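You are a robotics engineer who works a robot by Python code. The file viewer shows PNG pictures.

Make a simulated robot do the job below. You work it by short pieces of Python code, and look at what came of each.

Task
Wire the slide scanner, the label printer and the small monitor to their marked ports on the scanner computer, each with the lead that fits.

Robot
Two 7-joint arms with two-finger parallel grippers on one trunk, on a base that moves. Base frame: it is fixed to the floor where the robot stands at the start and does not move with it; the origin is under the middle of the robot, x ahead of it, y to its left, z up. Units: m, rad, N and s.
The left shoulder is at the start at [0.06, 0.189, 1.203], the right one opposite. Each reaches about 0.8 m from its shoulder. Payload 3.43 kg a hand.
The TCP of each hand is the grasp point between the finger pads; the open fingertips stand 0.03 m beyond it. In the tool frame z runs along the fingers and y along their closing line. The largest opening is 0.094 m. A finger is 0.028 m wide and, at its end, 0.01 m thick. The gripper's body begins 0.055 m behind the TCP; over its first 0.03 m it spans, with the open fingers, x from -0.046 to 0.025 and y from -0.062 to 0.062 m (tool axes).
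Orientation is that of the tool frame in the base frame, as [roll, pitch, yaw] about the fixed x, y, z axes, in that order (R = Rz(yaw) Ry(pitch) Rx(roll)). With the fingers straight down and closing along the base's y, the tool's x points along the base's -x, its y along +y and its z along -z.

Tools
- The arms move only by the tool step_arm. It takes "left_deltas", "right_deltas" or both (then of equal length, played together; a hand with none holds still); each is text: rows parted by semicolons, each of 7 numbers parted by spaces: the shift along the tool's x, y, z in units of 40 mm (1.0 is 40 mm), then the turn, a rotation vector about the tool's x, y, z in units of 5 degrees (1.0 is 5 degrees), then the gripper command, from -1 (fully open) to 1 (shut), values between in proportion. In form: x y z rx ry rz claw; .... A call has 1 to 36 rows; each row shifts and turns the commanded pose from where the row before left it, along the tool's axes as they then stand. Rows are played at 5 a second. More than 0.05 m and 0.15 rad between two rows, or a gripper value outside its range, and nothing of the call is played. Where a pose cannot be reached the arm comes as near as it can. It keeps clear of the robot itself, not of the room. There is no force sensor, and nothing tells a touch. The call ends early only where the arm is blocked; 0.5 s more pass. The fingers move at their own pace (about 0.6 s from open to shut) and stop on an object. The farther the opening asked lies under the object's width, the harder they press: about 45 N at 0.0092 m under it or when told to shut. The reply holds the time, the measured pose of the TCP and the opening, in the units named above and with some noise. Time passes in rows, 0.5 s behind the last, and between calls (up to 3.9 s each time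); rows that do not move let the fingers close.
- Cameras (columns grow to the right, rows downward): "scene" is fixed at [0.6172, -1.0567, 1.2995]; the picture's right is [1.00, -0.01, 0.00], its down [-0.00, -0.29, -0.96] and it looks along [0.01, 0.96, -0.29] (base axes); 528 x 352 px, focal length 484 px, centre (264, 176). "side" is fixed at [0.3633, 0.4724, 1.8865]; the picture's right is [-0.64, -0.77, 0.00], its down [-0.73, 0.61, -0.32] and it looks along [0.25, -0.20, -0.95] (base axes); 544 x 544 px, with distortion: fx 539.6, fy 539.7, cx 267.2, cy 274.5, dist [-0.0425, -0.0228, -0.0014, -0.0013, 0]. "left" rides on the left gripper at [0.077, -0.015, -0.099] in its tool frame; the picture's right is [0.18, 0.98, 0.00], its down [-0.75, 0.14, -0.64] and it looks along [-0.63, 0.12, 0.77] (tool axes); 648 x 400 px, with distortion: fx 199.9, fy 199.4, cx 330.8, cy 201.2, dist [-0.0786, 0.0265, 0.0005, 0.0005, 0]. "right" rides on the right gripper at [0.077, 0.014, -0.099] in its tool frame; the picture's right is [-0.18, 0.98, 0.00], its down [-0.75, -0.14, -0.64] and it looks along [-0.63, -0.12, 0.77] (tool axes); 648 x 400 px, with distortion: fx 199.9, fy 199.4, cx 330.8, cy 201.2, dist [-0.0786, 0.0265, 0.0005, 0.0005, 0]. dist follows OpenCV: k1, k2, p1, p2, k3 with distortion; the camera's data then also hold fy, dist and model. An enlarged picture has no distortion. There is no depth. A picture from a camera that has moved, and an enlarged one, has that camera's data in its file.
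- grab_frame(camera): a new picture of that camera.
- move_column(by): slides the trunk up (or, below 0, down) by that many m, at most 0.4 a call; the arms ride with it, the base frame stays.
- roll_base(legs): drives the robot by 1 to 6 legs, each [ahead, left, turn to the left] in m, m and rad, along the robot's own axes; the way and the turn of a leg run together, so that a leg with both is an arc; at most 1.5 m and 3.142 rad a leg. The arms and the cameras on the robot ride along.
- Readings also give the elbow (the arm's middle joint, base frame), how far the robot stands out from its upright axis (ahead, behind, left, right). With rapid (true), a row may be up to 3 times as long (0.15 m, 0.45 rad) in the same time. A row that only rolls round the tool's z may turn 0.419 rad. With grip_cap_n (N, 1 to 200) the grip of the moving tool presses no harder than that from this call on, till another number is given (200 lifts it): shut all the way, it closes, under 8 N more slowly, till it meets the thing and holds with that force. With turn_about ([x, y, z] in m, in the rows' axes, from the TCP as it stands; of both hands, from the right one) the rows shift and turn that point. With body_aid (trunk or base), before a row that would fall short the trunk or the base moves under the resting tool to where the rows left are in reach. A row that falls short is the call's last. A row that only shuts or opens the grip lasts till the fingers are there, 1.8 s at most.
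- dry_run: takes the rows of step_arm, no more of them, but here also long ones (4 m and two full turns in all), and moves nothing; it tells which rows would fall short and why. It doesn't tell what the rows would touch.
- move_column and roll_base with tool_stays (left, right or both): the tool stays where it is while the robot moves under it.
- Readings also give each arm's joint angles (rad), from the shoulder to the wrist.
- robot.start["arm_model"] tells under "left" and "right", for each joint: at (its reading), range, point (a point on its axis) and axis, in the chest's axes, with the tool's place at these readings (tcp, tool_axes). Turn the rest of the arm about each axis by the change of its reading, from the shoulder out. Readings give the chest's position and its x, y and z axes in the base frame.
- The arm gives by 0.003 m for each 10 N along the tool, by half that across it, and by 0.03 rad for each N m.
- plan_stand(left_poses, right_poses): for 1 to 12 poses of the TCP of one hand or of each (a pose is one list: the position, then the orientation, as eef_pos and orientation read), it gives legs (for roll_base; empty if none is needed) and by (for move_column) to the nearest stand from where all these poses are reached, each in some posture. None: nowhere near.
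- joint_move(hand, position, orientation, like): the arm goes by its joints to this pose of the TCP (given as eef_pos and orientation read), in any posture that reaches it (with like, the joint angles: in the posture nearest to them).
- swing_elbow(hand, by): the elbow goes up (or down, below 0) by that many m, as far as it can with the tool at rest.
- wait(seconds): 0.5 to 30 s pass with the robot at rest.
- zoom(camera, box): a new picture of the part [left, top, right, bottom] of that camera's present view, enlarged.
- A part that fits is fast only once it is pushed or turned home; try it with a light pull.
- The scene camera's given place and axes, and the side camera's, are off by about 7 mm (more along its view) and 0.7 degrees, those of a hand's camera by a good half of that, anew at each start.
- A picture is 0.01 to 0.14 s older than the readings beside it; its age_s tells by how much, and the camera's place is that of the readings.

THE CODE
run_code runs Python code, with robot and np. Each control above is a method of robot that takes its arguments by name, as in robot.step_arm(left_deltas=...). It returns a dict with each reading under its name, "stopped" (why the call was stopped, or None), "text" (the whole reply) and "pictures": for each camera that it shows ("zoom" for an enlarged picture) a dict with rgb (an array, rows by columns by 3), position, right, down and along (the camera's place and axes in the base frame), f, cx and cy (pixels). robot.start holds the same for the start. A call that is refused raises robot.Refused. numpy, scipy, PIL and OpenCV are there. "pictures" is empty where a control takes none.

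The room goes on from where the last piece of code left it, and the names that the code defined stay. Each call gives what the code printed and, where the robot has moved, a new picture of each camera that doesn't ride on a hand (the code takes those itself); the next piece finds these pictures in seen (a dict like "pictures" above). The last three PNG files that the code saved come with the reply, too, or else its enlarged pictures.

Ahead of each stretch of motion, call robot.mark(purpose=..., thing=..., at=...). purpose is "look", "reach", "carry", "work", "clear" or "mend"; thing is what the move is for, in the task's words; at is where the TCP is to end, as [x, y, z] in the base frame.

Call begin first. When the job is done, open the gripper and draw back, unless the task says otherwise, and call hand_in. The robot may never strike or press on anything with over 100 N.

Request:
begin()

```text
The code runs in /workdir/runs/start0.
clock: 0.0
left_eef_pos: [0.3986, 0.5039, 0.9534]
left_orientation: [3.141, -0.003, 3.141]
left_grip_width: 0.0939
left_joint angles: [0.75, 0.784, 0.33, 1.382, 0.0, 0.646, -0.75]
left_elbow: [0.2563, 0.3712, 1.3549]
right_eef_pos: [0.327, -0.1217, 1.0339]
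right_orientation: [-3.141, -0.003, 3.141]
right_grip_width: 0.0939
right_joint angles: [-0.241, 0.15, 0.415, 2.182, 0.0, 0.394, 0.241]
right_elbow: [0.1944, -0.1567, 1.4756]
trunk travel left (down, up): [-0.775, 0.215]
robot x, y, heading: [-0.0005, 0.0005, -0.0]
stands out: [0.453, 0.23, 0.566, 0.267]
chest position: [0.0017, 0.0018, 1.2021]
chest axes: [[1.0, 0.0, -0.0013], [0.0, 1.0, -0.0012], [0.0013, 0.0012, 1.0]]
at 0 s; pictures: scene, side
```

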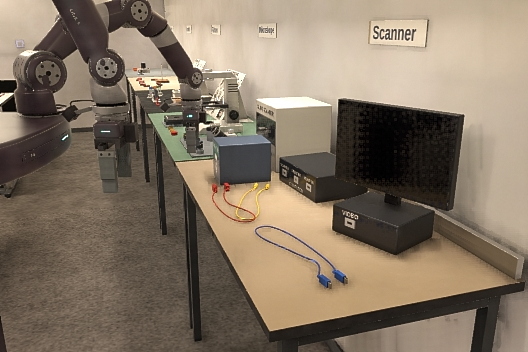

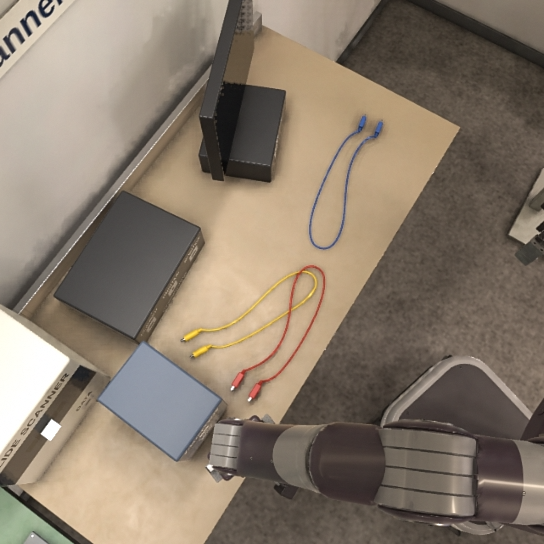

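```python
import json, cv2
from PIL import Image
print(robot.start.keys())
for k,v in robot.start.items():
    if k not in('pictures','text'): print(k, v)
for c,p in robot.start['pictures'].items():
    print(c,{k:v for k,v in p.items() if k!='rgb'})
r=robot.zoom(camera='scene',box=[200,90,380,210]); 
print({k:v for k,v in r['pictures']['zoom'].items() if k!='rgb'}, r['pictures']['zoom']['rgb'].shape)
r=robot.zoom(camera='scene',box=[300,190,420,300])
r=robot.zoom(camera='side',box=[120,200,340,420])
```

```text
dict_keys(['stopped', 'text', 'clock', 'left_eef_pos', 'left_orientation', 'left_grip_width', 'left_joint angles', 'left_elbow', 'right_eef_pos', 'right_orientation', 'right_grip_width', 'right_joint angles', 'right_elbow', 'trunk travel left (down, up)', 'robot x, y, heading', 'stands out', 'chest position', 'chest axes', 'pictures', 'arm_model'])
stopped None
clock 0.0
left_eef_pos [0.3986, 0.5039, 0.9534]
left_orientation [3.141, -0.003, 3.141]
left_grip_width 0.0939
left_joint angles [0.75, 0.784, 0.33, 1.382, 0.0, 0.646, -0.75]
left_elbow [0.2563, 0.3712, 1.3549]
right_eef_pos [0.327, -0.1217, 1.0339]
right_orientation [-3.141, -0.003, 3.141]
right_grip_width 0.0939
right_joint angles [-0.241, 0.15, 0.415, 2.182, 0.0, 0.394, 0.241]
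right_elbow [0.1944, -0.1567, 1.4756]
trunk travel left (down, up) [-0.775, 0.215]
robot x, y, heading [-0.0005, 0.0005, -0.0]
stands out [0.453, 0.23, 0.566, 0.267]
chest position [0.0017, 0.0018, 1.2021]
chest axes [[1.0, 0.0, -0.0013], [0.0, 1.0, -0.0012], [0.0013, 0.0012, 1.0]]
arm_model {'left': {'at': [0.75032, 0.78313, 0.33022, 1.383, 0.0, 0.6449, -0.75032], 'range': [[-2.25147, 2.25147], [-0.31416, 2.70526], [-0.45379, 1.65806], [0.03491, 2.56563], [-2.86234, 2.86234], [-2.00713, 0.95993], [-3.00197, 3.00197]], 'point': [[0.0585, 0.1875, -0.0993], [0.0584, 0.1874, 0.0007], [0.1402, 0.2637, 0.1134], [0.2555, 0.3712, 0.1527], [0.3139, 0.4256, 0.1046], [0.395, 0.5012, -0.0422], [0.3951, 0.5013, -0.1122]], 'axis': [[-0.0013, -0.0012, 1.0], [-0.6818, 0.7315, -0.0001], [-0.6818, 0.7315, -0.0001], [-0.6818, 0.7315, -0.0001], [-0.441, -0.411, 0.7979], [-0.6818, 0.7315, -0.0001], [-0.0016, -0.0014, 1.0]], 'slides': [False, False, False, False, False, False, False], 'tcp': [0.3954, 0.5015, -0.2472], 'tool_axes': [[-1.0, 0.0, -0.0016], [0.0, 1.0, 0.0014], [0.0016, 0.0014, -1.0]]}, 'right': {'at': [-0.24068, 0.14992, 0.41452, 2.18149, 0.00017, 0.39532, 0.24051], 'range': [[-2.25147, 2.25147], [-0.31416, 2.70526], [-0.45379, 1.65806], [0.03491, 2.56563], [-2.86234, 2.86234], [-2.00713, 0.95993], [-3.00197, 3.00197]], 'point': [[0.0585, -0.1901, -0.0997], [0.0584, -0.1902, 0.0003], [0.0812, -0.1848, 0.1573], [0.192, -0.1577, 0.273], [0.2556, -0.142, 0.2066], [0.3246, -0.1249, 0.037], [0.3247, -0.1248, -0.033]], 'axis': [[0.0013, 0.0012, -1.0], [-0.2384, 0.9712, 0.0008], [-0.2384, 0.9712, 0.0008], [-0.2384, 0.9712, 0.0008], [0.3755, 0.093, -0.9221], [-0.2382, 0.9712, 0.0009], [0.0017, 0.0013, -1.0]], 'slides': [False, False, False, False, False, False, False], 'tcp': [0.325, -0.1247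, -0.168], 'tool_axes': [[-1.0, -0.0001, -0.0017], [-0.0001, 1.0, 0.0013], [0.0017, 0.0013, -1.0]]}}
scene {'position': array([ 0.6172, -1.0567,  1.2995]), 'right': array([ 0.9999, -0.0114,  0.    ]), 'down': array([-0.0033, -0.2872, -0.9579]), 'along': array([ 0.0109,  0.9578, -0.2872]), 'f': 483.6, 'cx': 264.0, 'cy': 176.0, 'age_s': 0.11}
right {'position': array([ 0.2516, -0.1079,  1.1336]), 'right': array([ 1.839e-01,  9.829e-01, -2.000e-04]), 'down': array([ 0.7547, -0.1411,  0.6408]), 'along': array([ 0.6299, -0.1179, -0.7677]), 'f': 199.9, 'cx': 330.8, 'cy': 201.2, 'fy': 199.4, 'dist': array([-0.0786,  0.0265,  0.0005,  0.0005,  0.    ]), 'model': 'radial', 'age_s': 0.125}
left {'position': array([0.3211, 0.4897, 1.0516]), 'right': array([-1.857e-01,  9.826e-01,  5.000e-04]), 'down': array([0.7555, 0.1424, 0.6394]), 'along': array([ 0.6283,  0.1191, -0.7688]), 'f': 199.9, 'cx': 330.8, 'cy': 201.2, 'fy': 199.4, 'dist': array([-0.0786,  0.0265,  0.0005,  0.0005,  0.    ]), 'model': 'radial', 'age_s': 0.123}
side {'position': array([0.3633, 0.4724, 1.8865]), 'right': array([-0.6388, -0.7694,  0.    ]), 'down': array([-0.7292,  0.6055, -0.3187]), 'along': array([ 0.2452, -0.2036, -0.9479]), 'f': 539.6, 'cx': 267.2, 'cy': 274.5, 'fy': 539.7, 'dist': array([-0.0425, -0.0228, -0.0014, -0.0013,  0.    ]), 'model': 'radial', 'age_s': 0.113}
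{'position': array([ 0.6172, -1.0567,  1.2995]), 'right': array([ 0.9999, -0.0114,  0.    ]), 'down': array([-0.0033, -0.2872, -0.9579]), 'along': array([ 0.0109,  0.9578, -0.2872]), 'f': 1418.4, 'cx': 187.7, 'cy': 252.3, 'age_s': 0.11} (352, 528, 3)
at 0 s; pictures: 002_zoom.png, 003_zoom.png, 004_zoom.png
```

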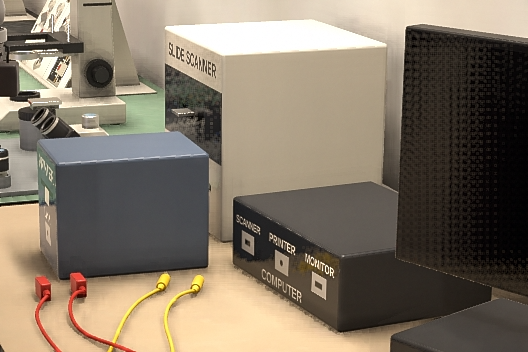

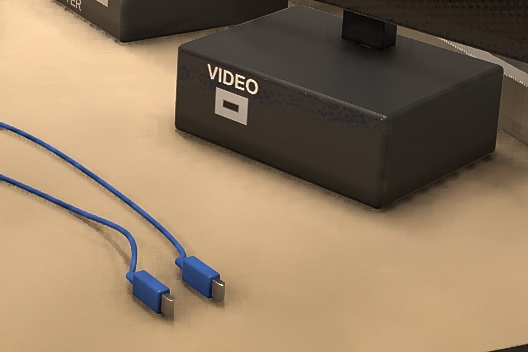

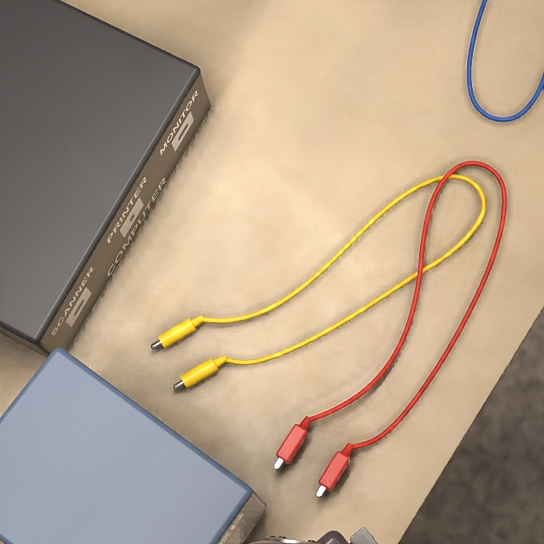

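```python
def save(p,name,scale=1):
    im=p['rgb'] if isinstance(p,dict) else p
    if scale!=1: im=cv2.resize(im,None,fx=scale,fy=scale,interpolation=cv2.INTER_CUBIC)
    Image.fromarray(im).save(name)
L0=robot.grab_frame(camera='left')['pictures']['left']
R0=robot.grab_frame(camera='right')['pictures']['right']
save(L0,'L0.png',2); save(R0,'R0.png',2)
```

```text
at 0 s; pictures: L0.png, R0.png
```

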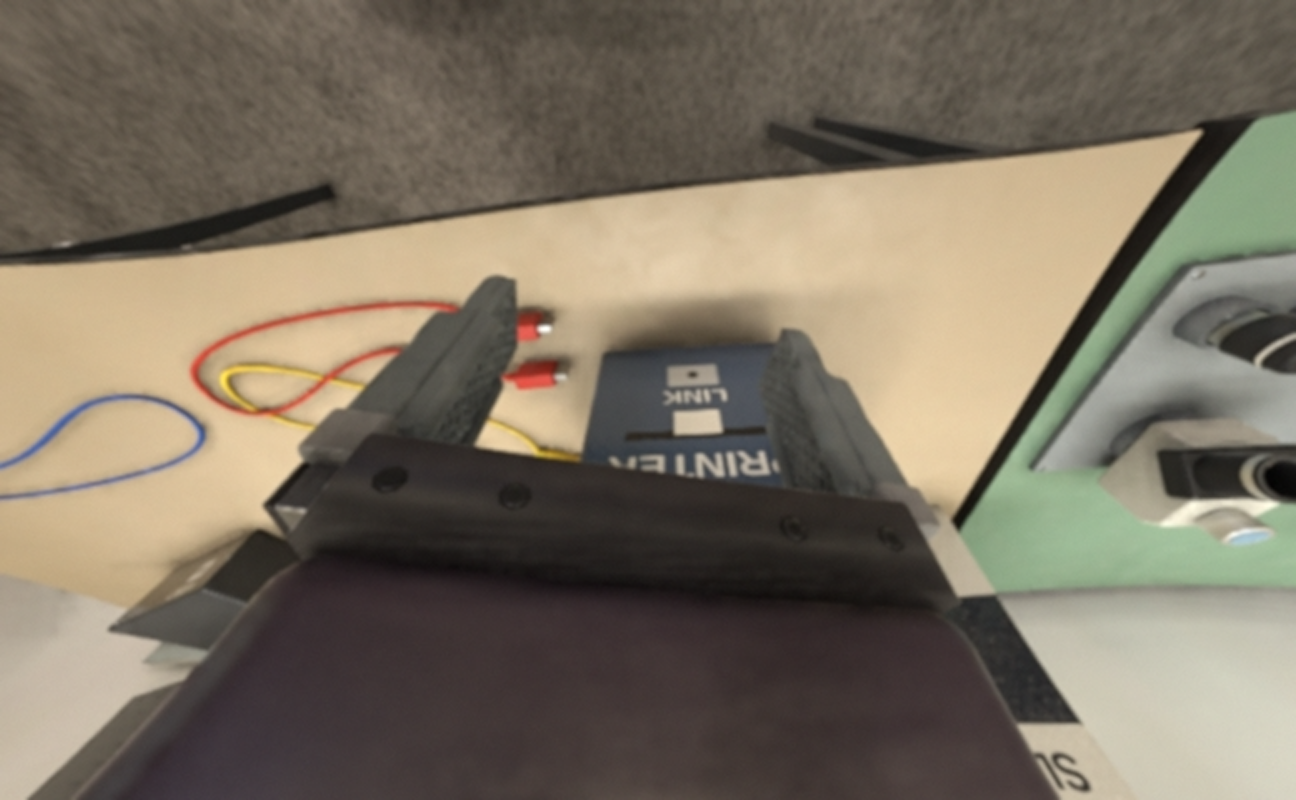

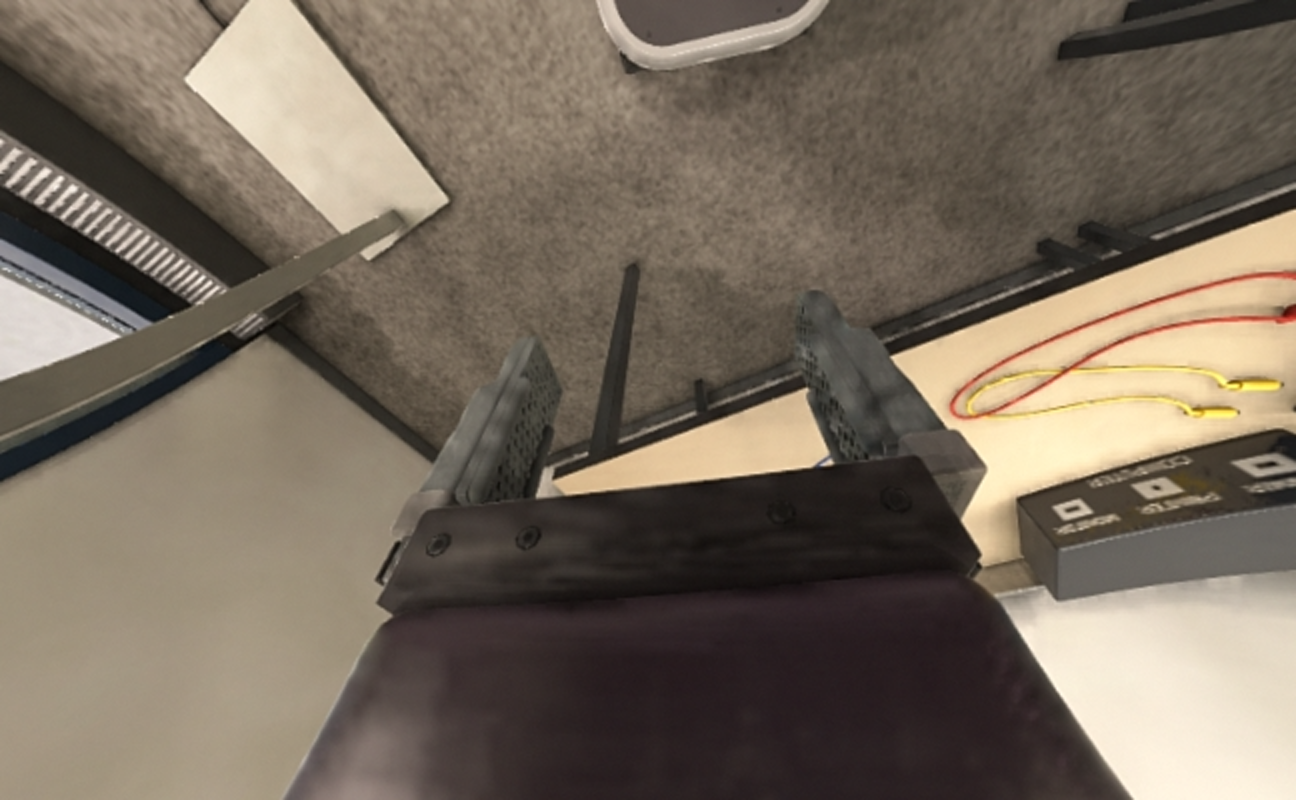

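```python
Z={}
def zoom(cam,box,name=None,scale=1):
    p=robot.zoom(camera=cam,box=box)['pictures']['zoom']
    if name: Z[name]=p; save(p,name+'.png',scale)
    return p
zoom('scene',[270,150,342,198],'sc_comp',2)
zoom('side',[150,225,240,315],'sd_comp1',2)
zoom('side',[130,280,220,370],'sd_comp2',2)
```

```text
at 0 s; pictures: sc_comp.png, sd_comp1.png, sd_comp2.png
```

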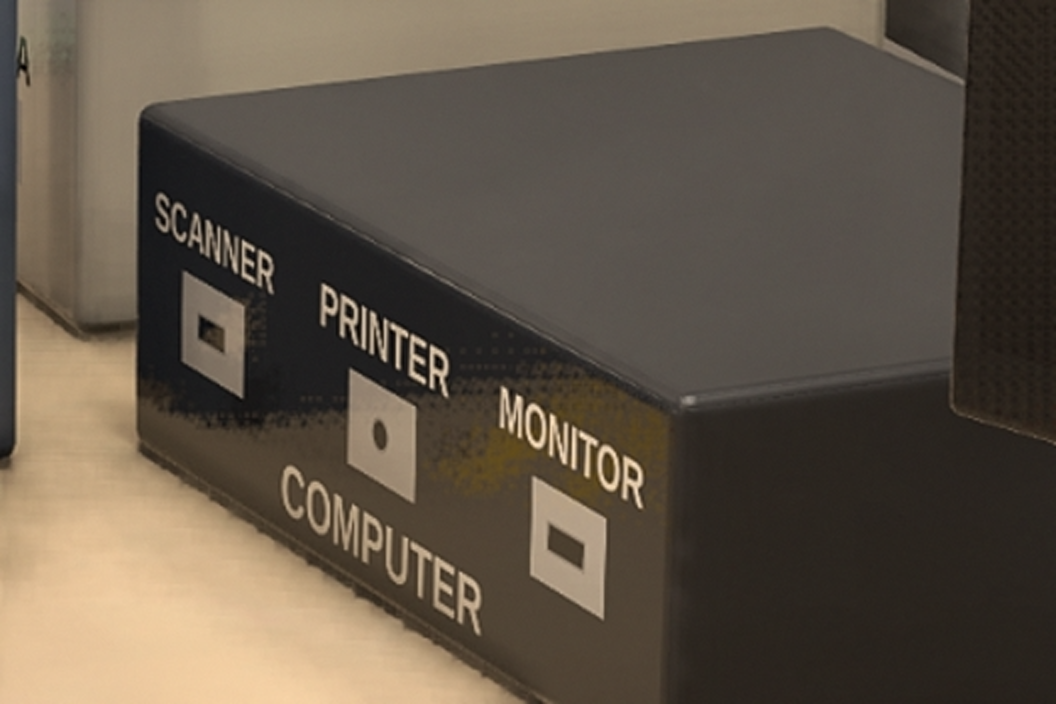

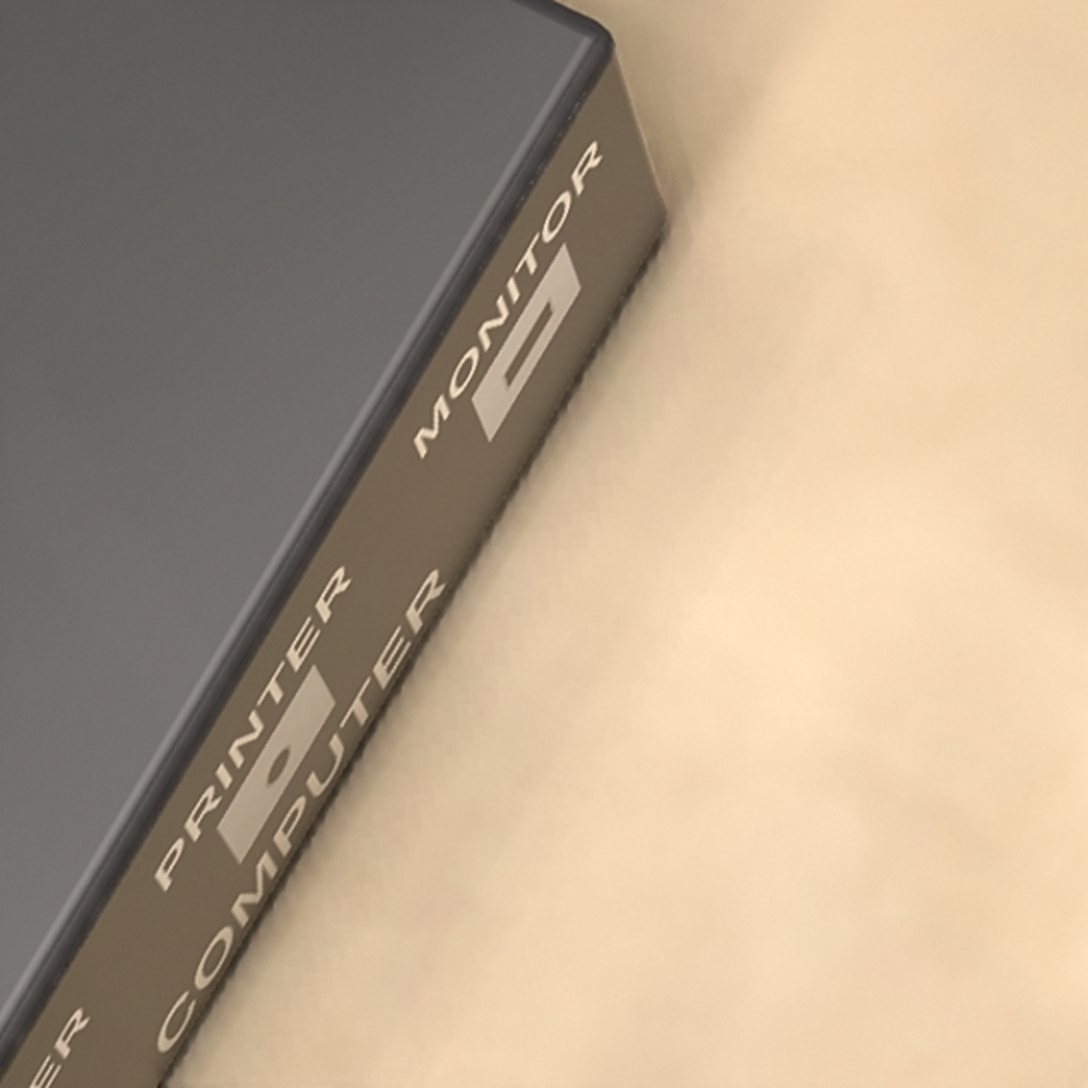

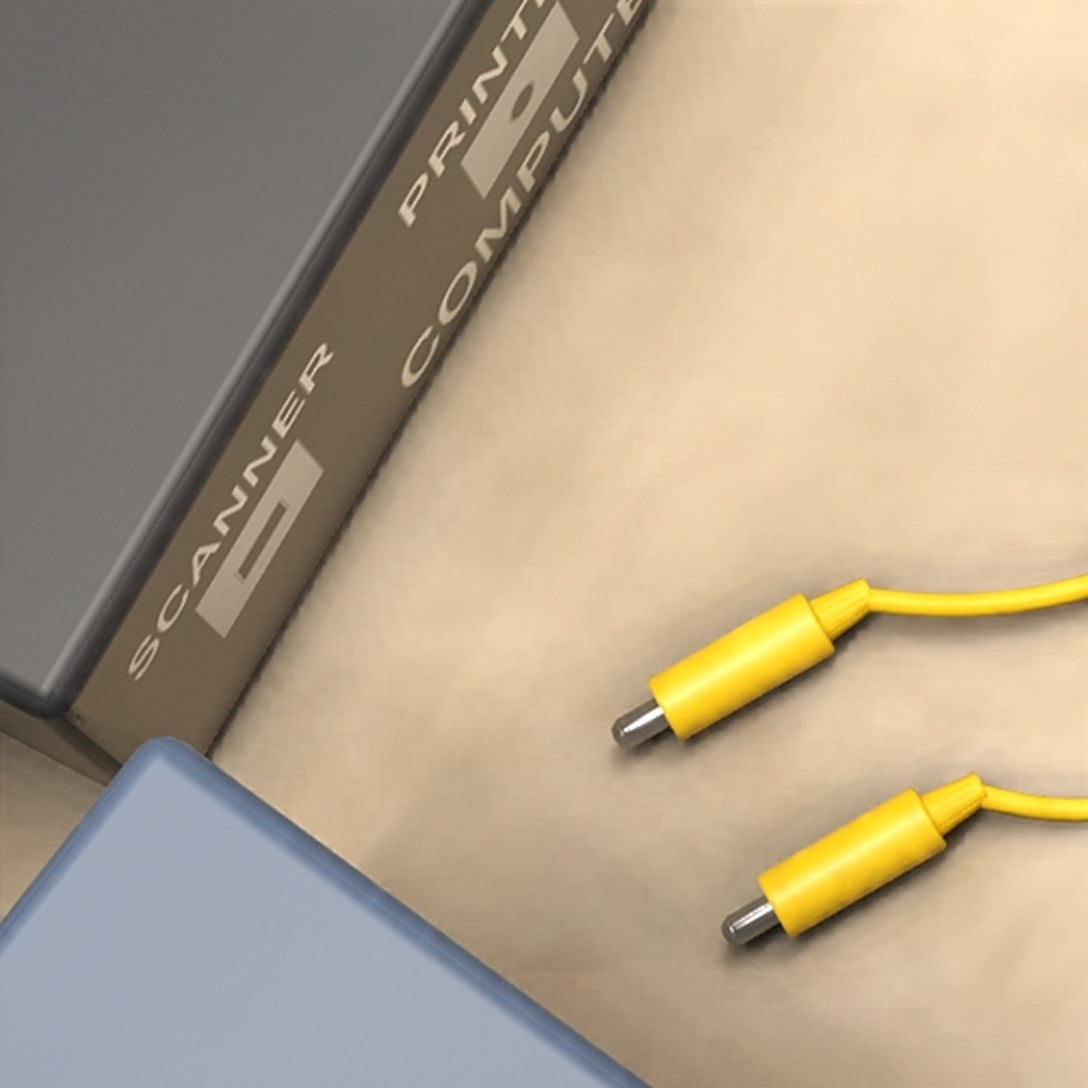

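```python
zoom('scene',[200,165,281,219],'sc_ry',2)
zoom('side',[175,320,275,420],'sd_ry',2)
zoom('side',[0,340,160,500],'sd_scan',2)
```

```text
at 0 s; pictures: sc_ry.png, sd_ry.png, sd_scan.png
```

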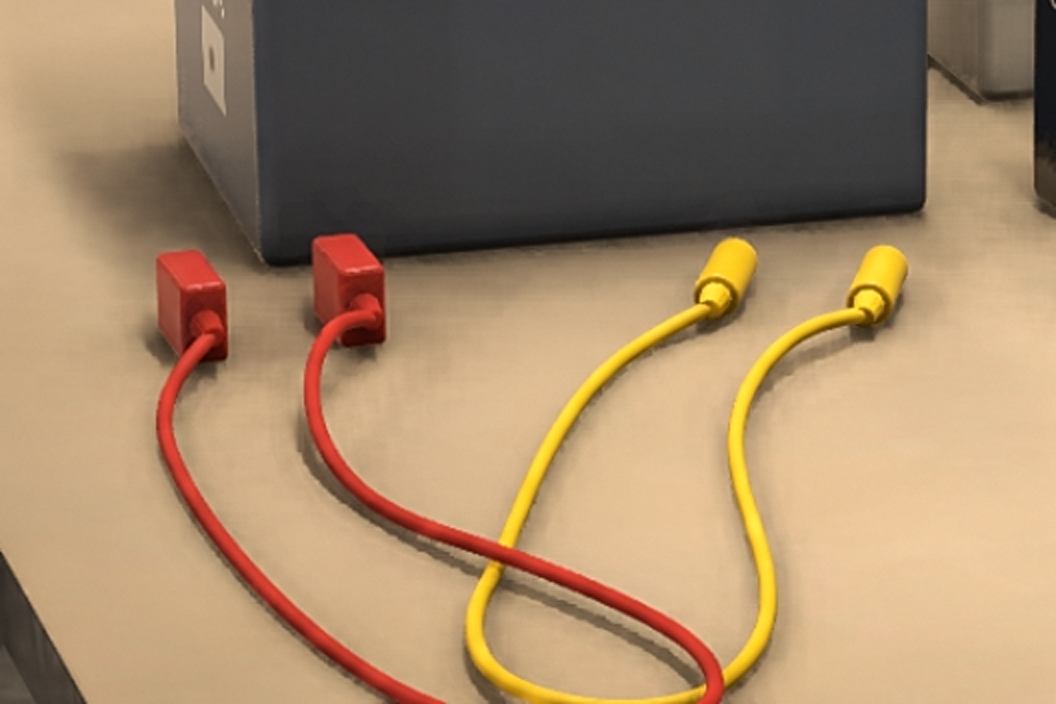

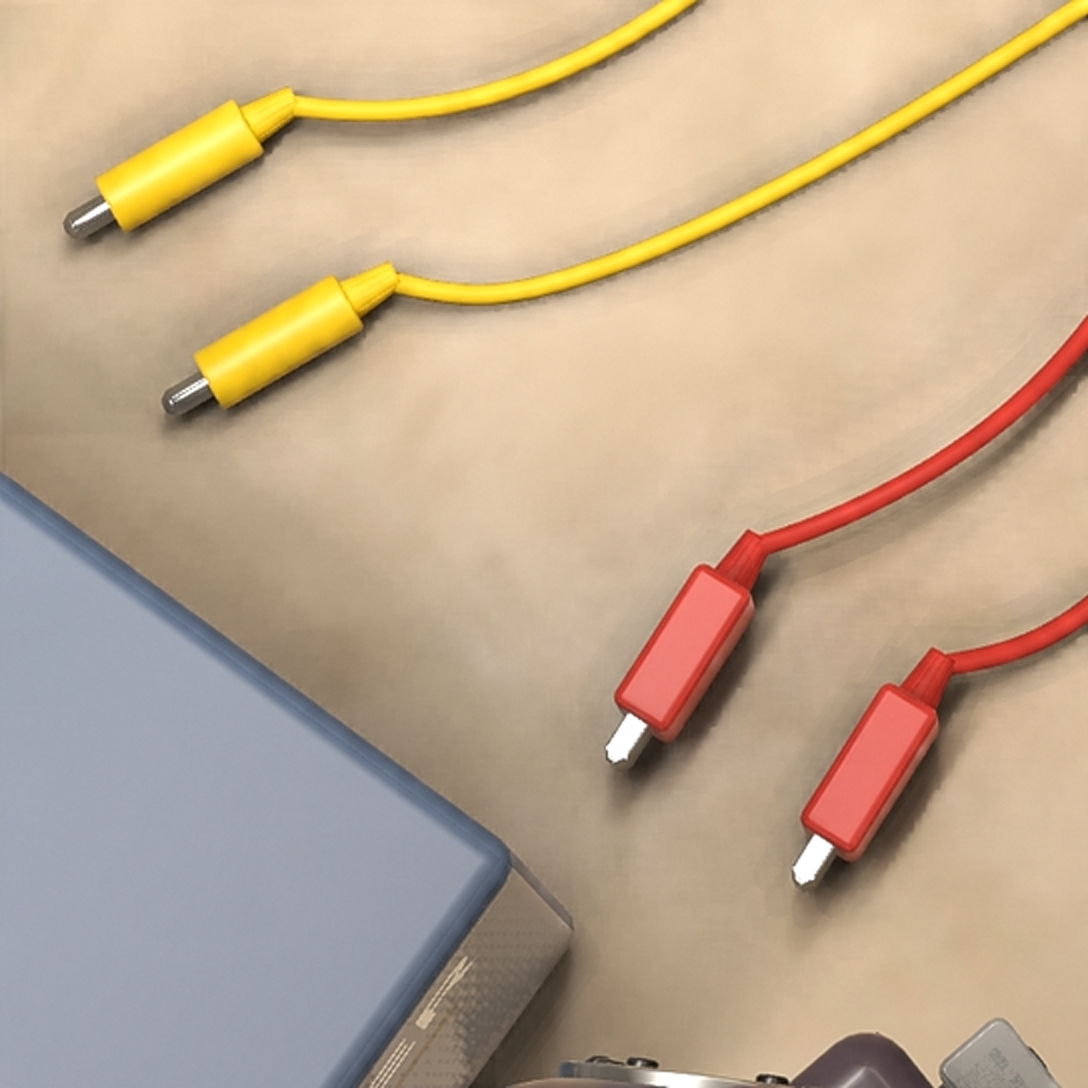

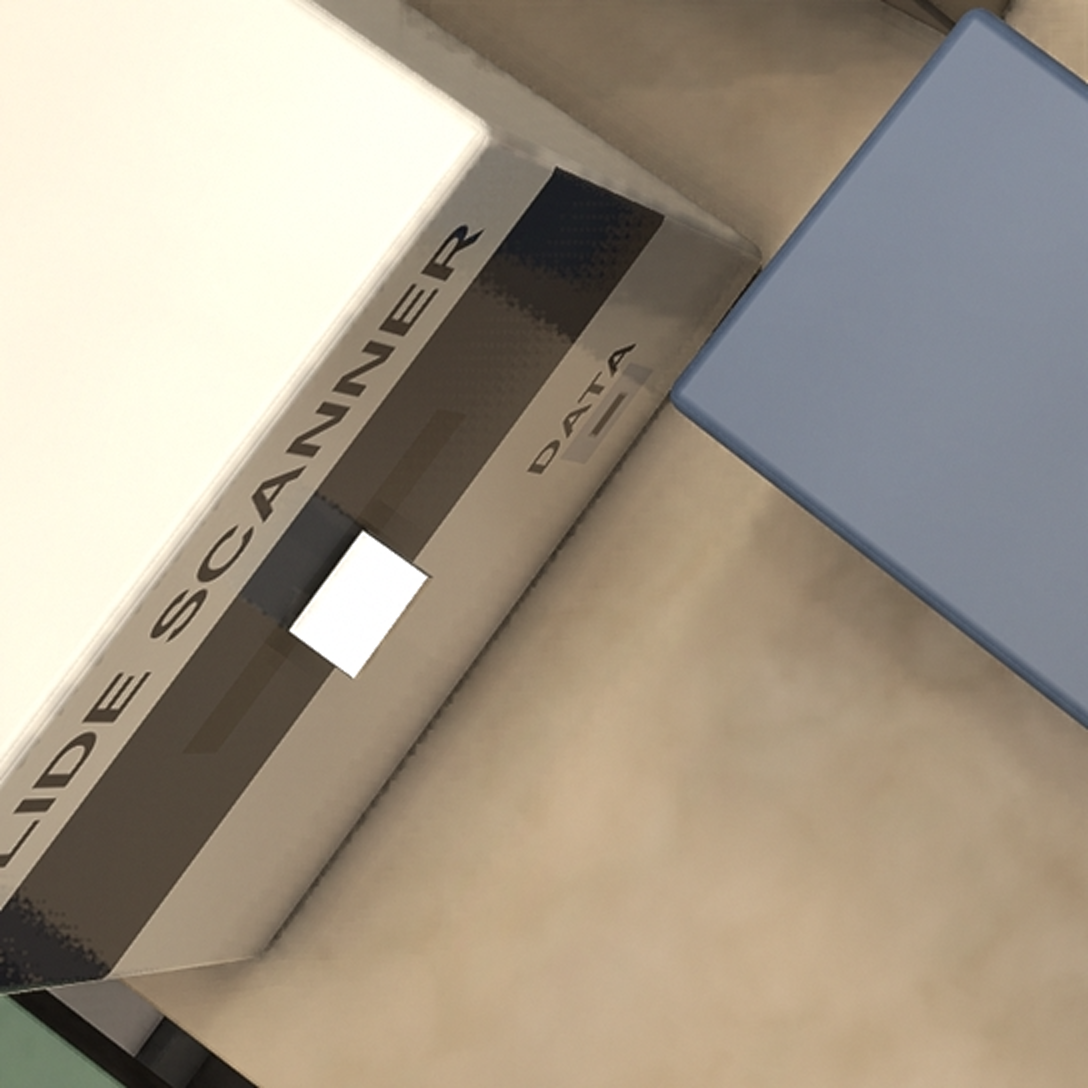

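```python
zoom('scene',[300,250,372,298],'sc_blue',2)
zoom('side',[330,95,410,175],'sd_blue',2)
zoom('scene',[320,195,392,243],'sc_mon',2)
```

```text
at 0 s; pictures: sc_blue.png, sd_blue.png, sc_mon.png
```

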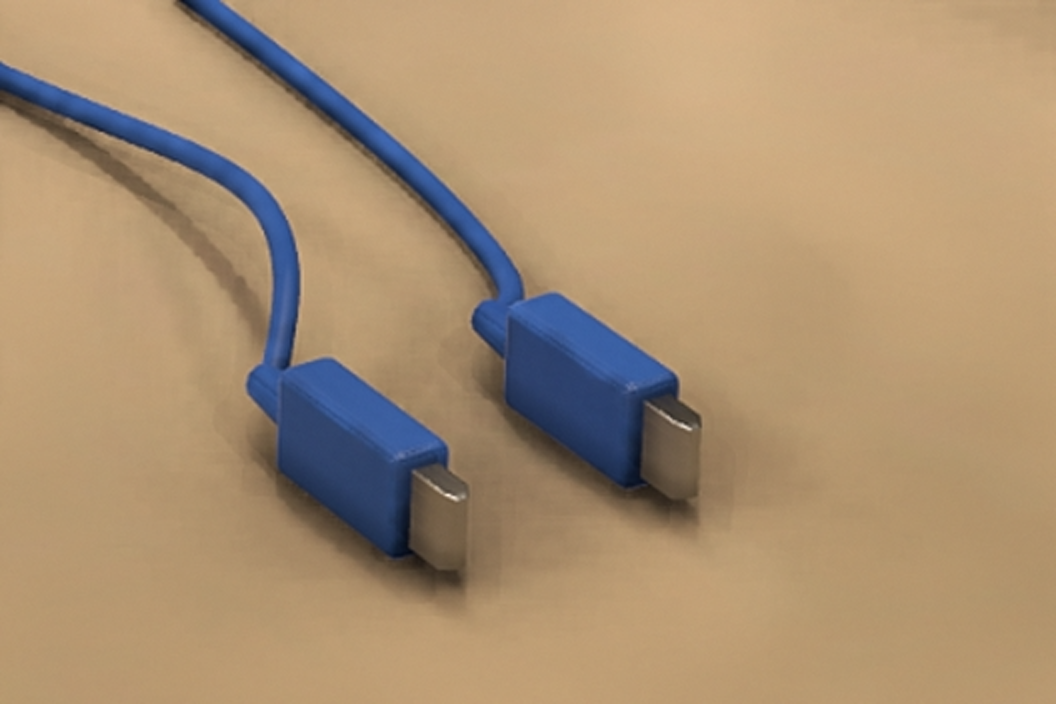

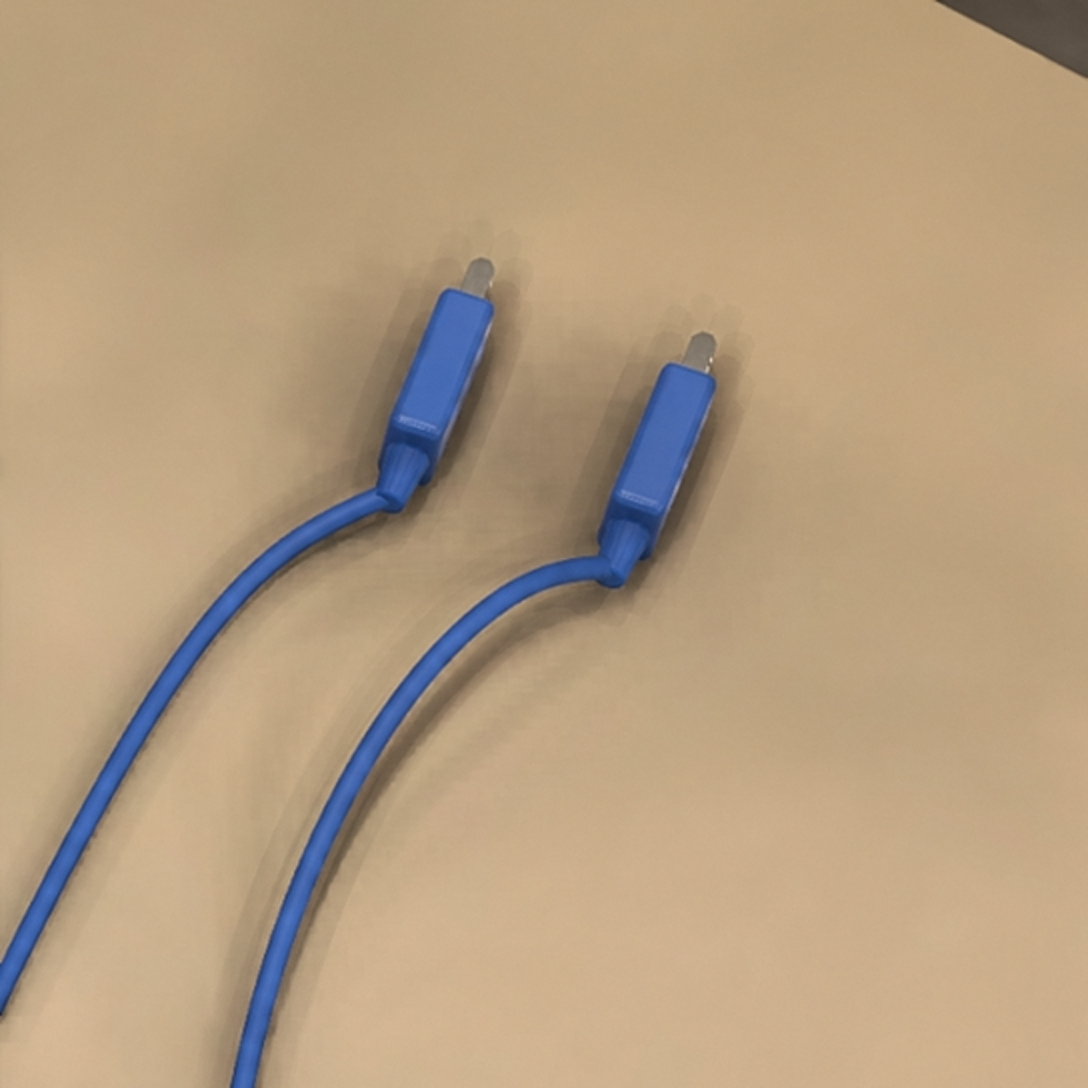

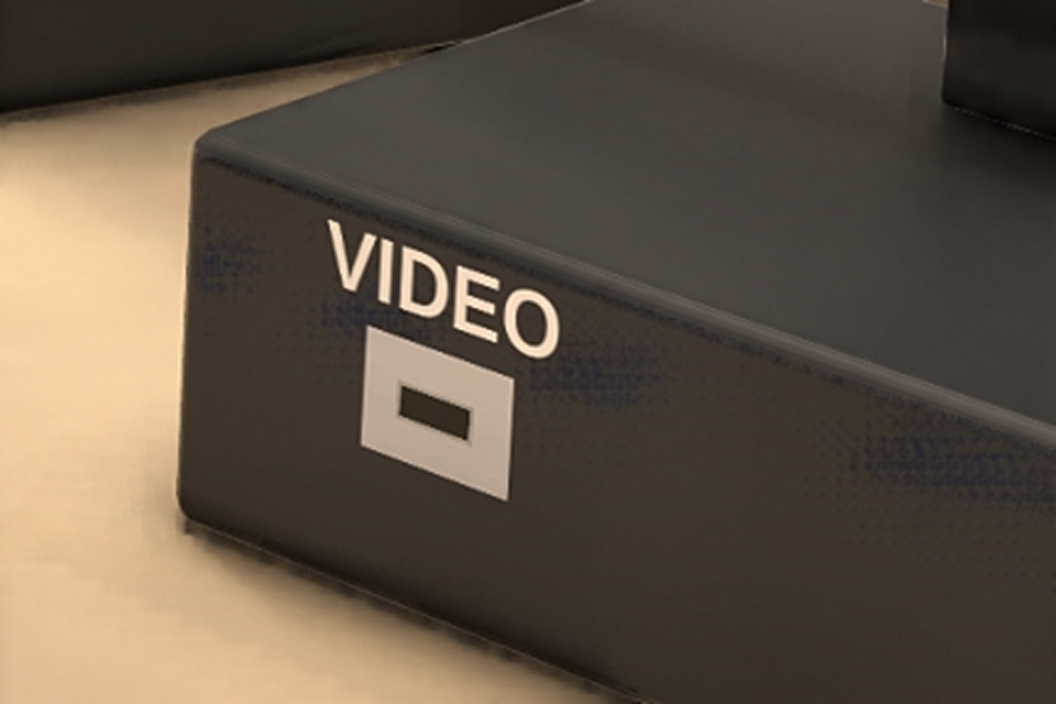

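```python
zoom('side',[190,75,310,195],'sd_mon',2)
zoom('scene',[200,125,299,191],'sc_prn',2)
zoom('side',[90,330,240,480],'sd_prn',2)
```

```text
at 0 s; pictures: sd_mon.png, sc_prn.png, sd_prn.png
```

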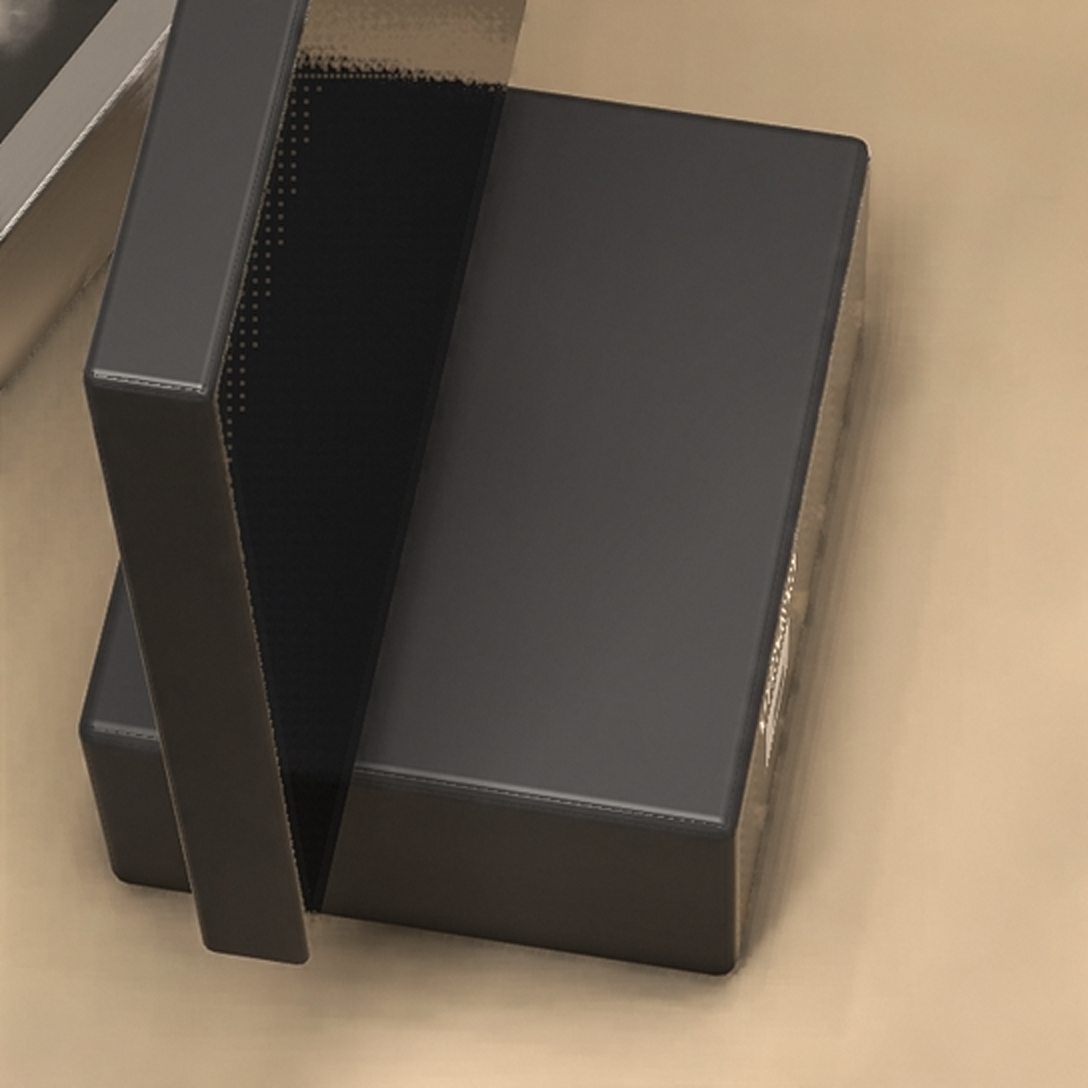

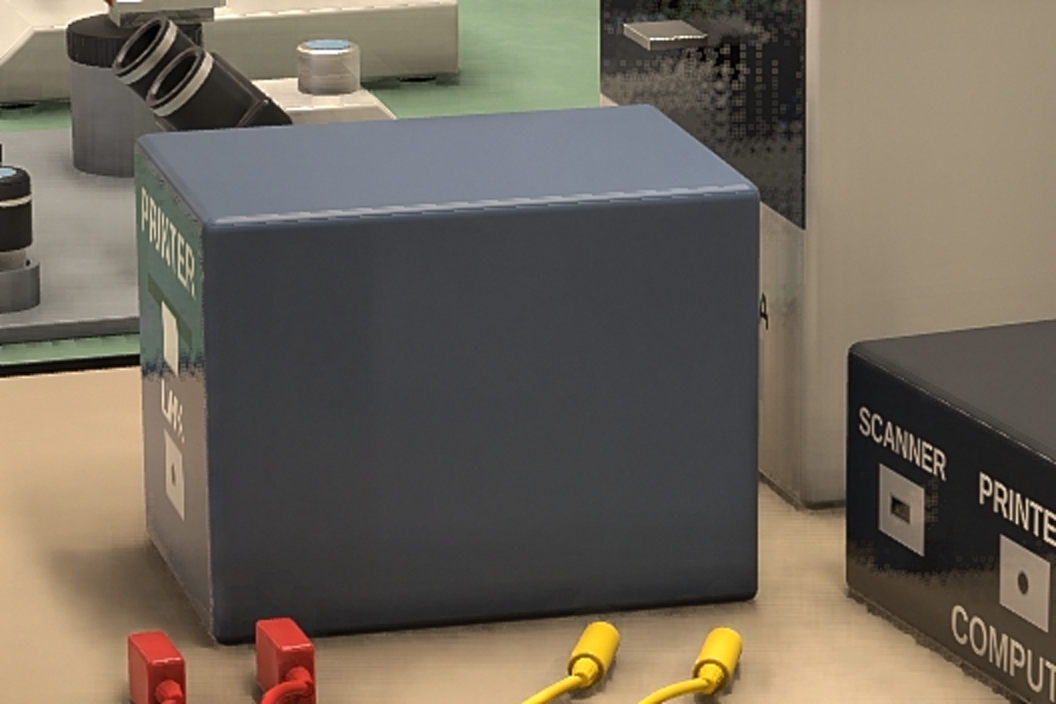

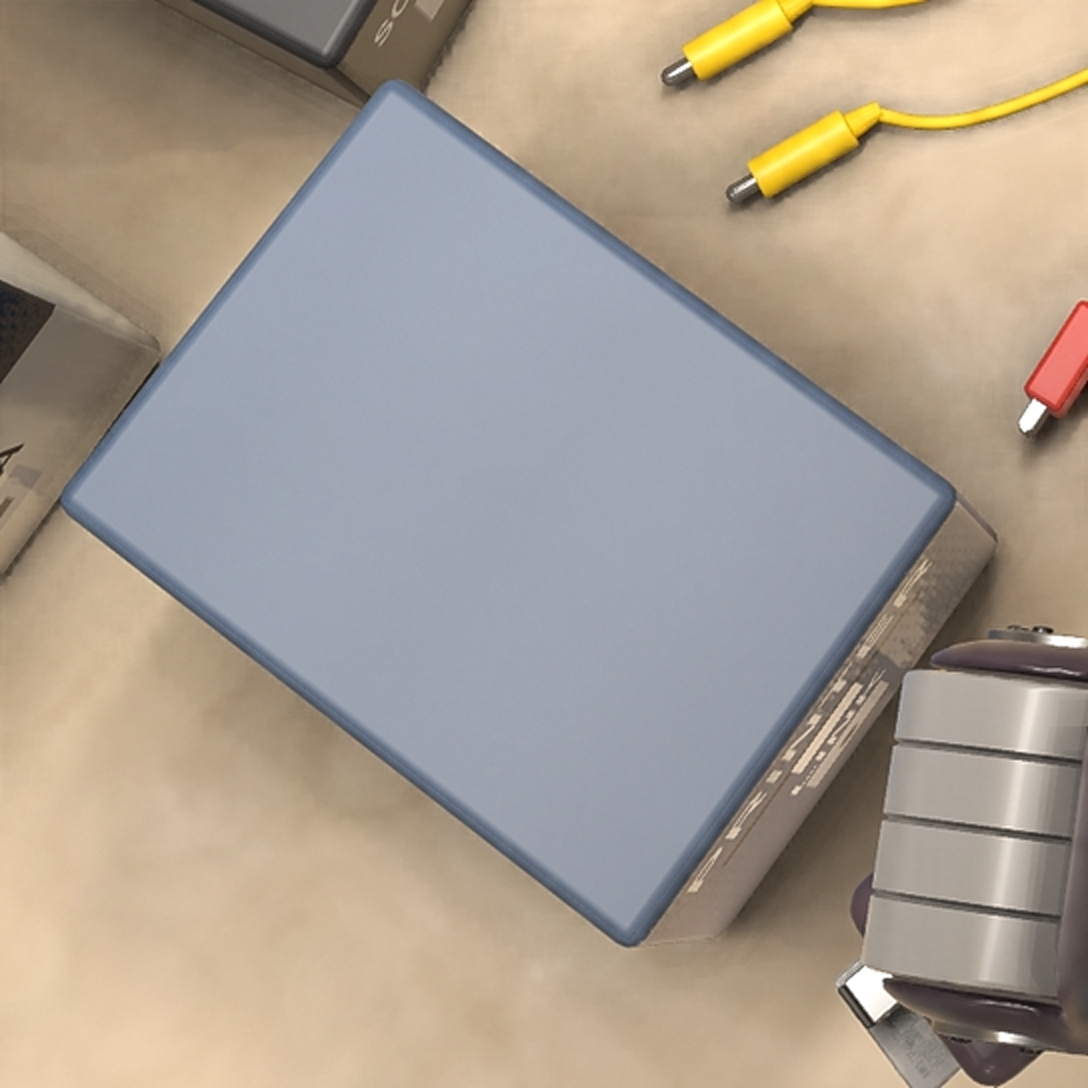

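```python
from scipy.spatial.transform import Rotation as Rot, Slerp
np.set_printoptions(precision=4,suppress=True,linewidth=160)
def camR(p): return np.array([p['right'],p['down'],p['along']],float)
def ray(p,u,v,s=1):
    u=u/s; v=v/s
    fy=p.get('fy',p['f'])
    if 'dist' in p:
        K=np.array([[p['f'],0,p['cx']],[0,fy,p['cy']],[0,0,1]])
        xy=cv2.undistortPointsIter(np.array([[[u,v]]],float),K,np.array(p['dist'],float),None,None,(3,100,1e-9))[0,0]
    else: xy=np.array([(u-p['cx'])/p['f'],(v-p['cy'])/fy])
    d=camR(p).T@np.array([xy[0],xy[1],1.]); return np.array(p['position'],float),d/np.linalg.norm(d)
def proj(p,X,s=1):
    c=camR(p)@(np.array(X,float)-p['position']); x,y=c[0]/c[2],c[1]/c[2]
    if 'dist' in p:
        k1,k2,p1,p2,k3=p['dist']; r2=x*x+y*y; f=1+k1*r2+k2*r2*r2+k3*r2**3
        x,y=x*f+2*p1*x*y+p2*(r2+2*x*x), y*f+p1*(r2+2*y*y)+2*p2*x*y
    return np.array([p['f']*x+p['cx'],p.get('fy',p['f'])*y+p['cy']])*s
def tri(*rays):
    A=np.zeros((3,3));b=np.zeros(3)
    for o,d in rays:
        M=np.eye(3)-np.outer(d,d);A+=M;b+=M@o
    X=np.linalg.solve(A,b)
    return X,[round(float(np.linalg.norm(np.cross(X-o,d))),4) for o,d in rays]
def onz(r,z):
    o,d=r; return o+d*(z-o[2])/d[2]
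def rz(n,u,v): return ray(Z[n],u,v,2)
OBS={
'c_mon':[('sc_comp',566,547),('sd_comp1',527,345)],
'c_prn':[('sc_comp',380,436),('sd_comp1',277,767)],
'c_scn':[('sc_comp',211,333),('sd_comp2',261,542)],
'c_mon_TL':[('sc_comp',532,476),('sd_comp1',471,398)],
'c_mon_TR':[('sc_comp',607,517),('sd_comp1',565,242)],
'c_mon_BL':[('sc_comp',530,575),('sd_comp1',489,443)],
'c_mon_BR':[('sc_comp',604,620),('sd_comp1',581,289)],
'c_scn_TL':[('sc_comp',182,269),('sd_comp2',196,611)],
'c_scn_TR':[('sc_comp',245,303),('sd_comp2',299,440)],
'c_scn_BL':[('sc_comp',182,363),('sd_comp2',224,638)],
'c_scn_BR':[('sc_comp',244,401),('sd_comp2',324,470)],
'b1tip':[('sc_blue',690,422),('sd_blue',483,262)],
'b2tip':[('sc_blue',456,493),('sd_blue',705,336)],
'b1rear':[('sc_blue',530,300),('sd_blue',417,425)],
'b2rear':[('sc_blue',304,366),('sd_blue',638,499)],
'y1boot':[('sc_ry',866,316),('sd_ry',293,104)],
'y2boot':[('sc_ry',712,308),('sd_ry',395,280)],
'r1boot':[('sc_ry',365,316),('sd_ry',756,537)],
'r2boot':[('sc_ry',208,335),('sd_ry',942,655)],
'p_FR_top':[('sc_prn',210,224),('sd_prn',950,494)],
'p_FL_top':[('sc_prn',140,138),('sd_prn',630,940)],
'p_BR_top':[('sc_prn',757,187),('sd_prn',394,85)],
'p_BL_top':[('sc_prn',652,106),('sd_prn',68,500)],
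'p_FR_bot':[('sc_prn',216,641),('sd_prn',996,541)],
'm_port':[('sc_mon',434,413),('sd_mon',776,690)],
'm_FL_top':[('sc_mon',198,146),('sd_mon',730,828)],
'm_FL_bot':[('sc_mon',184,518),('sd_mon',733,972)],
}
P={}
for k,o in OBS.items():
    P[k],e=tri(*[rz(*a) for a in o]); print(k,P[k],e)
```

```text
c_mon [0.7667 0.3365 0.8449] [0.0017, 0.0017]
c_prn [0.7337 0.4144 0.845 ] [0.0021, 0.0021]
c_scn [0.7005 0.4923 0.8455] [0.0026, 0.0026]
c_mon_TL [0.7609 0.351  0.8558] [0.0016, 0.0016]
c_mon_TR [0.7733 0.3216 0.8562] [0.0017, 0.0017]
c_mon_BL [0.7608 0.351  0.8341] [0.0018, 0.0018]
c_mon_BR [0.7733 0.3216 0.834 ] [0.0017, 0.0017]
c_scn_TL [0.6944 0.5069 0.8565] [0.0026, 0.0026]
c_scn_TR [0.707  0.4773 0.8568] [0.0028, 0.0028]
c_scn_BL [0.6947 0.5067 0.8341] [0.0025, 0.0025]
c_scn_BR [0.7074 0.4772 0.8339] [0.0025, 0.0025]
b1tip [ 0.795  -0.1844  0.8212] [0.0005, 0.0005]
b2tip [ 0.7598 -0.2036  0.8212] [0.0003, 0.0003]
b1rear [ 0.7777 -0.1522  0.8229] [0.0003, 0.0003]
b2rear [ 0.7431 -0.1713  0.8229] [0.0001, 0.0001]
y1boot [0.6387 0.4197 0.8115] [0.0032, 0.0032]
y2boot [0.6003 0.4255 0.8118] [0.0035, 0.0035]
r1boot [0.5176 0.4041 0.8177] [0.0018, 0.0018]
r2boot [0.48   0.3915 0.8171] [0.0023, 0.0023]
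p_FR_top [0.4877 0.4751 0.9418] [0.0032, 0.0032]
p_FL_top [0.4556 0.5948 0.9427] [0.0034, 0.0034]
p_BR_top [0.655  0.5198 0.9421] [0.0036, 0.0036]
p_BL_top [0.6225 0.6389 0.943 ] [0.0039, 0.0039]
p_FR_bot [0.4865 0.4735 0.8092] [0.0029, 0.0029]
m_port [0.8415 0.0503 0.8456] [0.0005, 0.0005]
m_FL_top [0.8064 0.0951 0.8768] [0.0003, 0.0003]
m_FL_bot [0.806  0.0944 0.8072] [0.001, 0.001]
at 0 s; pictures: none, as the robot has not moved
```

```python
ZT=0.805
for n,u,v,z in [('sd_scan',762,262,ZT),('sd_scan',262,957,ZT),('sd_scan',610,415,0.845),('sd_scan',628,362,0.856),('sd_scan',563,452,0.856),('sc_prn',806,507,ZT),('sc_prn',760,478,ZT),
   ('sd_mon',868,146,0.8768),('sd_mon',730,828,0.8768),('sd_mon',82,728,0.8768),
   ('sd_comp2',52,705,0.893),('sd_comp1',600,30,0.893)]:
    print(n,u,v,onz(rz(n,u,v),z))
S0=robot.start['pictures']
for k,a,b in [('scn top FR',ray(S0['scene'],275.5,108),ray(Z['sd_scan'],487,132,2)),('comp top FL',rz('sc_comp',146,110),rz('sd_comp2',52,705)),('comp top FR',rz('sc_comp',683,402),rz('sd_comp1',600,33))]:
    print(k,tri(a,b))
def topview(p,z,x0=0.2,x1=1.2,y0=-0.4,y1=1.1,res=0.00125):
    ys=np.arange(y1,y0,-res); xs=np.arange(x1,x0,-res)
    Yg,Xg=np.meshgrid(ys,xs)
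    Pw=np.stack([Xg,Yg,np.full_like(Xg,z)],-1)
    c=(Pw-p['position'])@camR(p).T
    x=c[...,0]/c[...,2];y=c[...,1]/c[...,2]
    if 'dist' in p:
        k1,k2,p1,p2,k3=p['dist']; r2=x*x+y*y; f=1+k1*r2+k2*r2*r2
        x,y=x*f+2*p1*x*y+p2*(r2+2*x*x), y*f+p1*(r2+2*y*y)+2*p2*x*y
    u=(p['f']*x+p['cx']-0.5).astype(np.float32); v=(p.get('fy',p['f'])*y+p['cy']-0.5).astype(np.float32)
    im=cv2.remap(p['rgb'],u,v,cv2.INTER_CUBIC)
    for yy in np.arange(np.ceil(y0*10)/10,y1,0.1):
        c_=int((y1-yy)/res); cv2.line(im,(c_,0),(c_,im.shape[0]),(0,255,255),1); cv2.putText(im,'%.1f'%yy,(c_+2,12),0,0.45,(255,255,255),1)
    for xx in np.arange(np.ceil(x0*10)/10,x1,0.1):
        c_=int((x1-xx)/res); cv2.line(im,(0,c_),(im.shape[1],c_),(0,255,255),1); cv2.putText(im,'%.1f'%xx,(2,c_-2),0,0.45,(255,255,255),1)
    return im
save(topview(S0['side'],ZT),'top.png')
```

```text
sd_scan 762 262 [0.6723 0.621  0.805 ]
sd_scan 262 957 [0.601  0.8416 0.805 ]
sd_scan 610 415 [0.6527 0.6737 0.845 ]
sd_scan 628 362 [0.6588 0.6594 0.856 ]
sd_scan 563 452 [0.6496 0.6876 0.856 ]
sc_prn 806 507 [0.6787 0.636  0.805 ]
sc_prn 760 478 [0.6639 0.6723 0.805 ]
sd_mon 868 146 [ 0.9312 -0.0538  0.8768]
sd_mon 730 828 [0.8061 0.0951 0.8768]
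sd_mon 82 728 [0.9249 0.1962 0.8768]
sd_comp2 52 705 [0.6822 0.5314 0.893 ]
sd_comp1 600 30 [0.7832 0.2997 0.893 ]
scn top FR (array([0.6743, 0.6216, 1.0422]), [0.0022, 0.0022])
comp top FL (array([0.6868, 0.5319, 0.8876]), [0.0028, 0.0028])
comp top FR (array([0.786 , 0.299 , 0.8878]), [0.0009, 0.0009])
at 0 s; pictures: top.png
```

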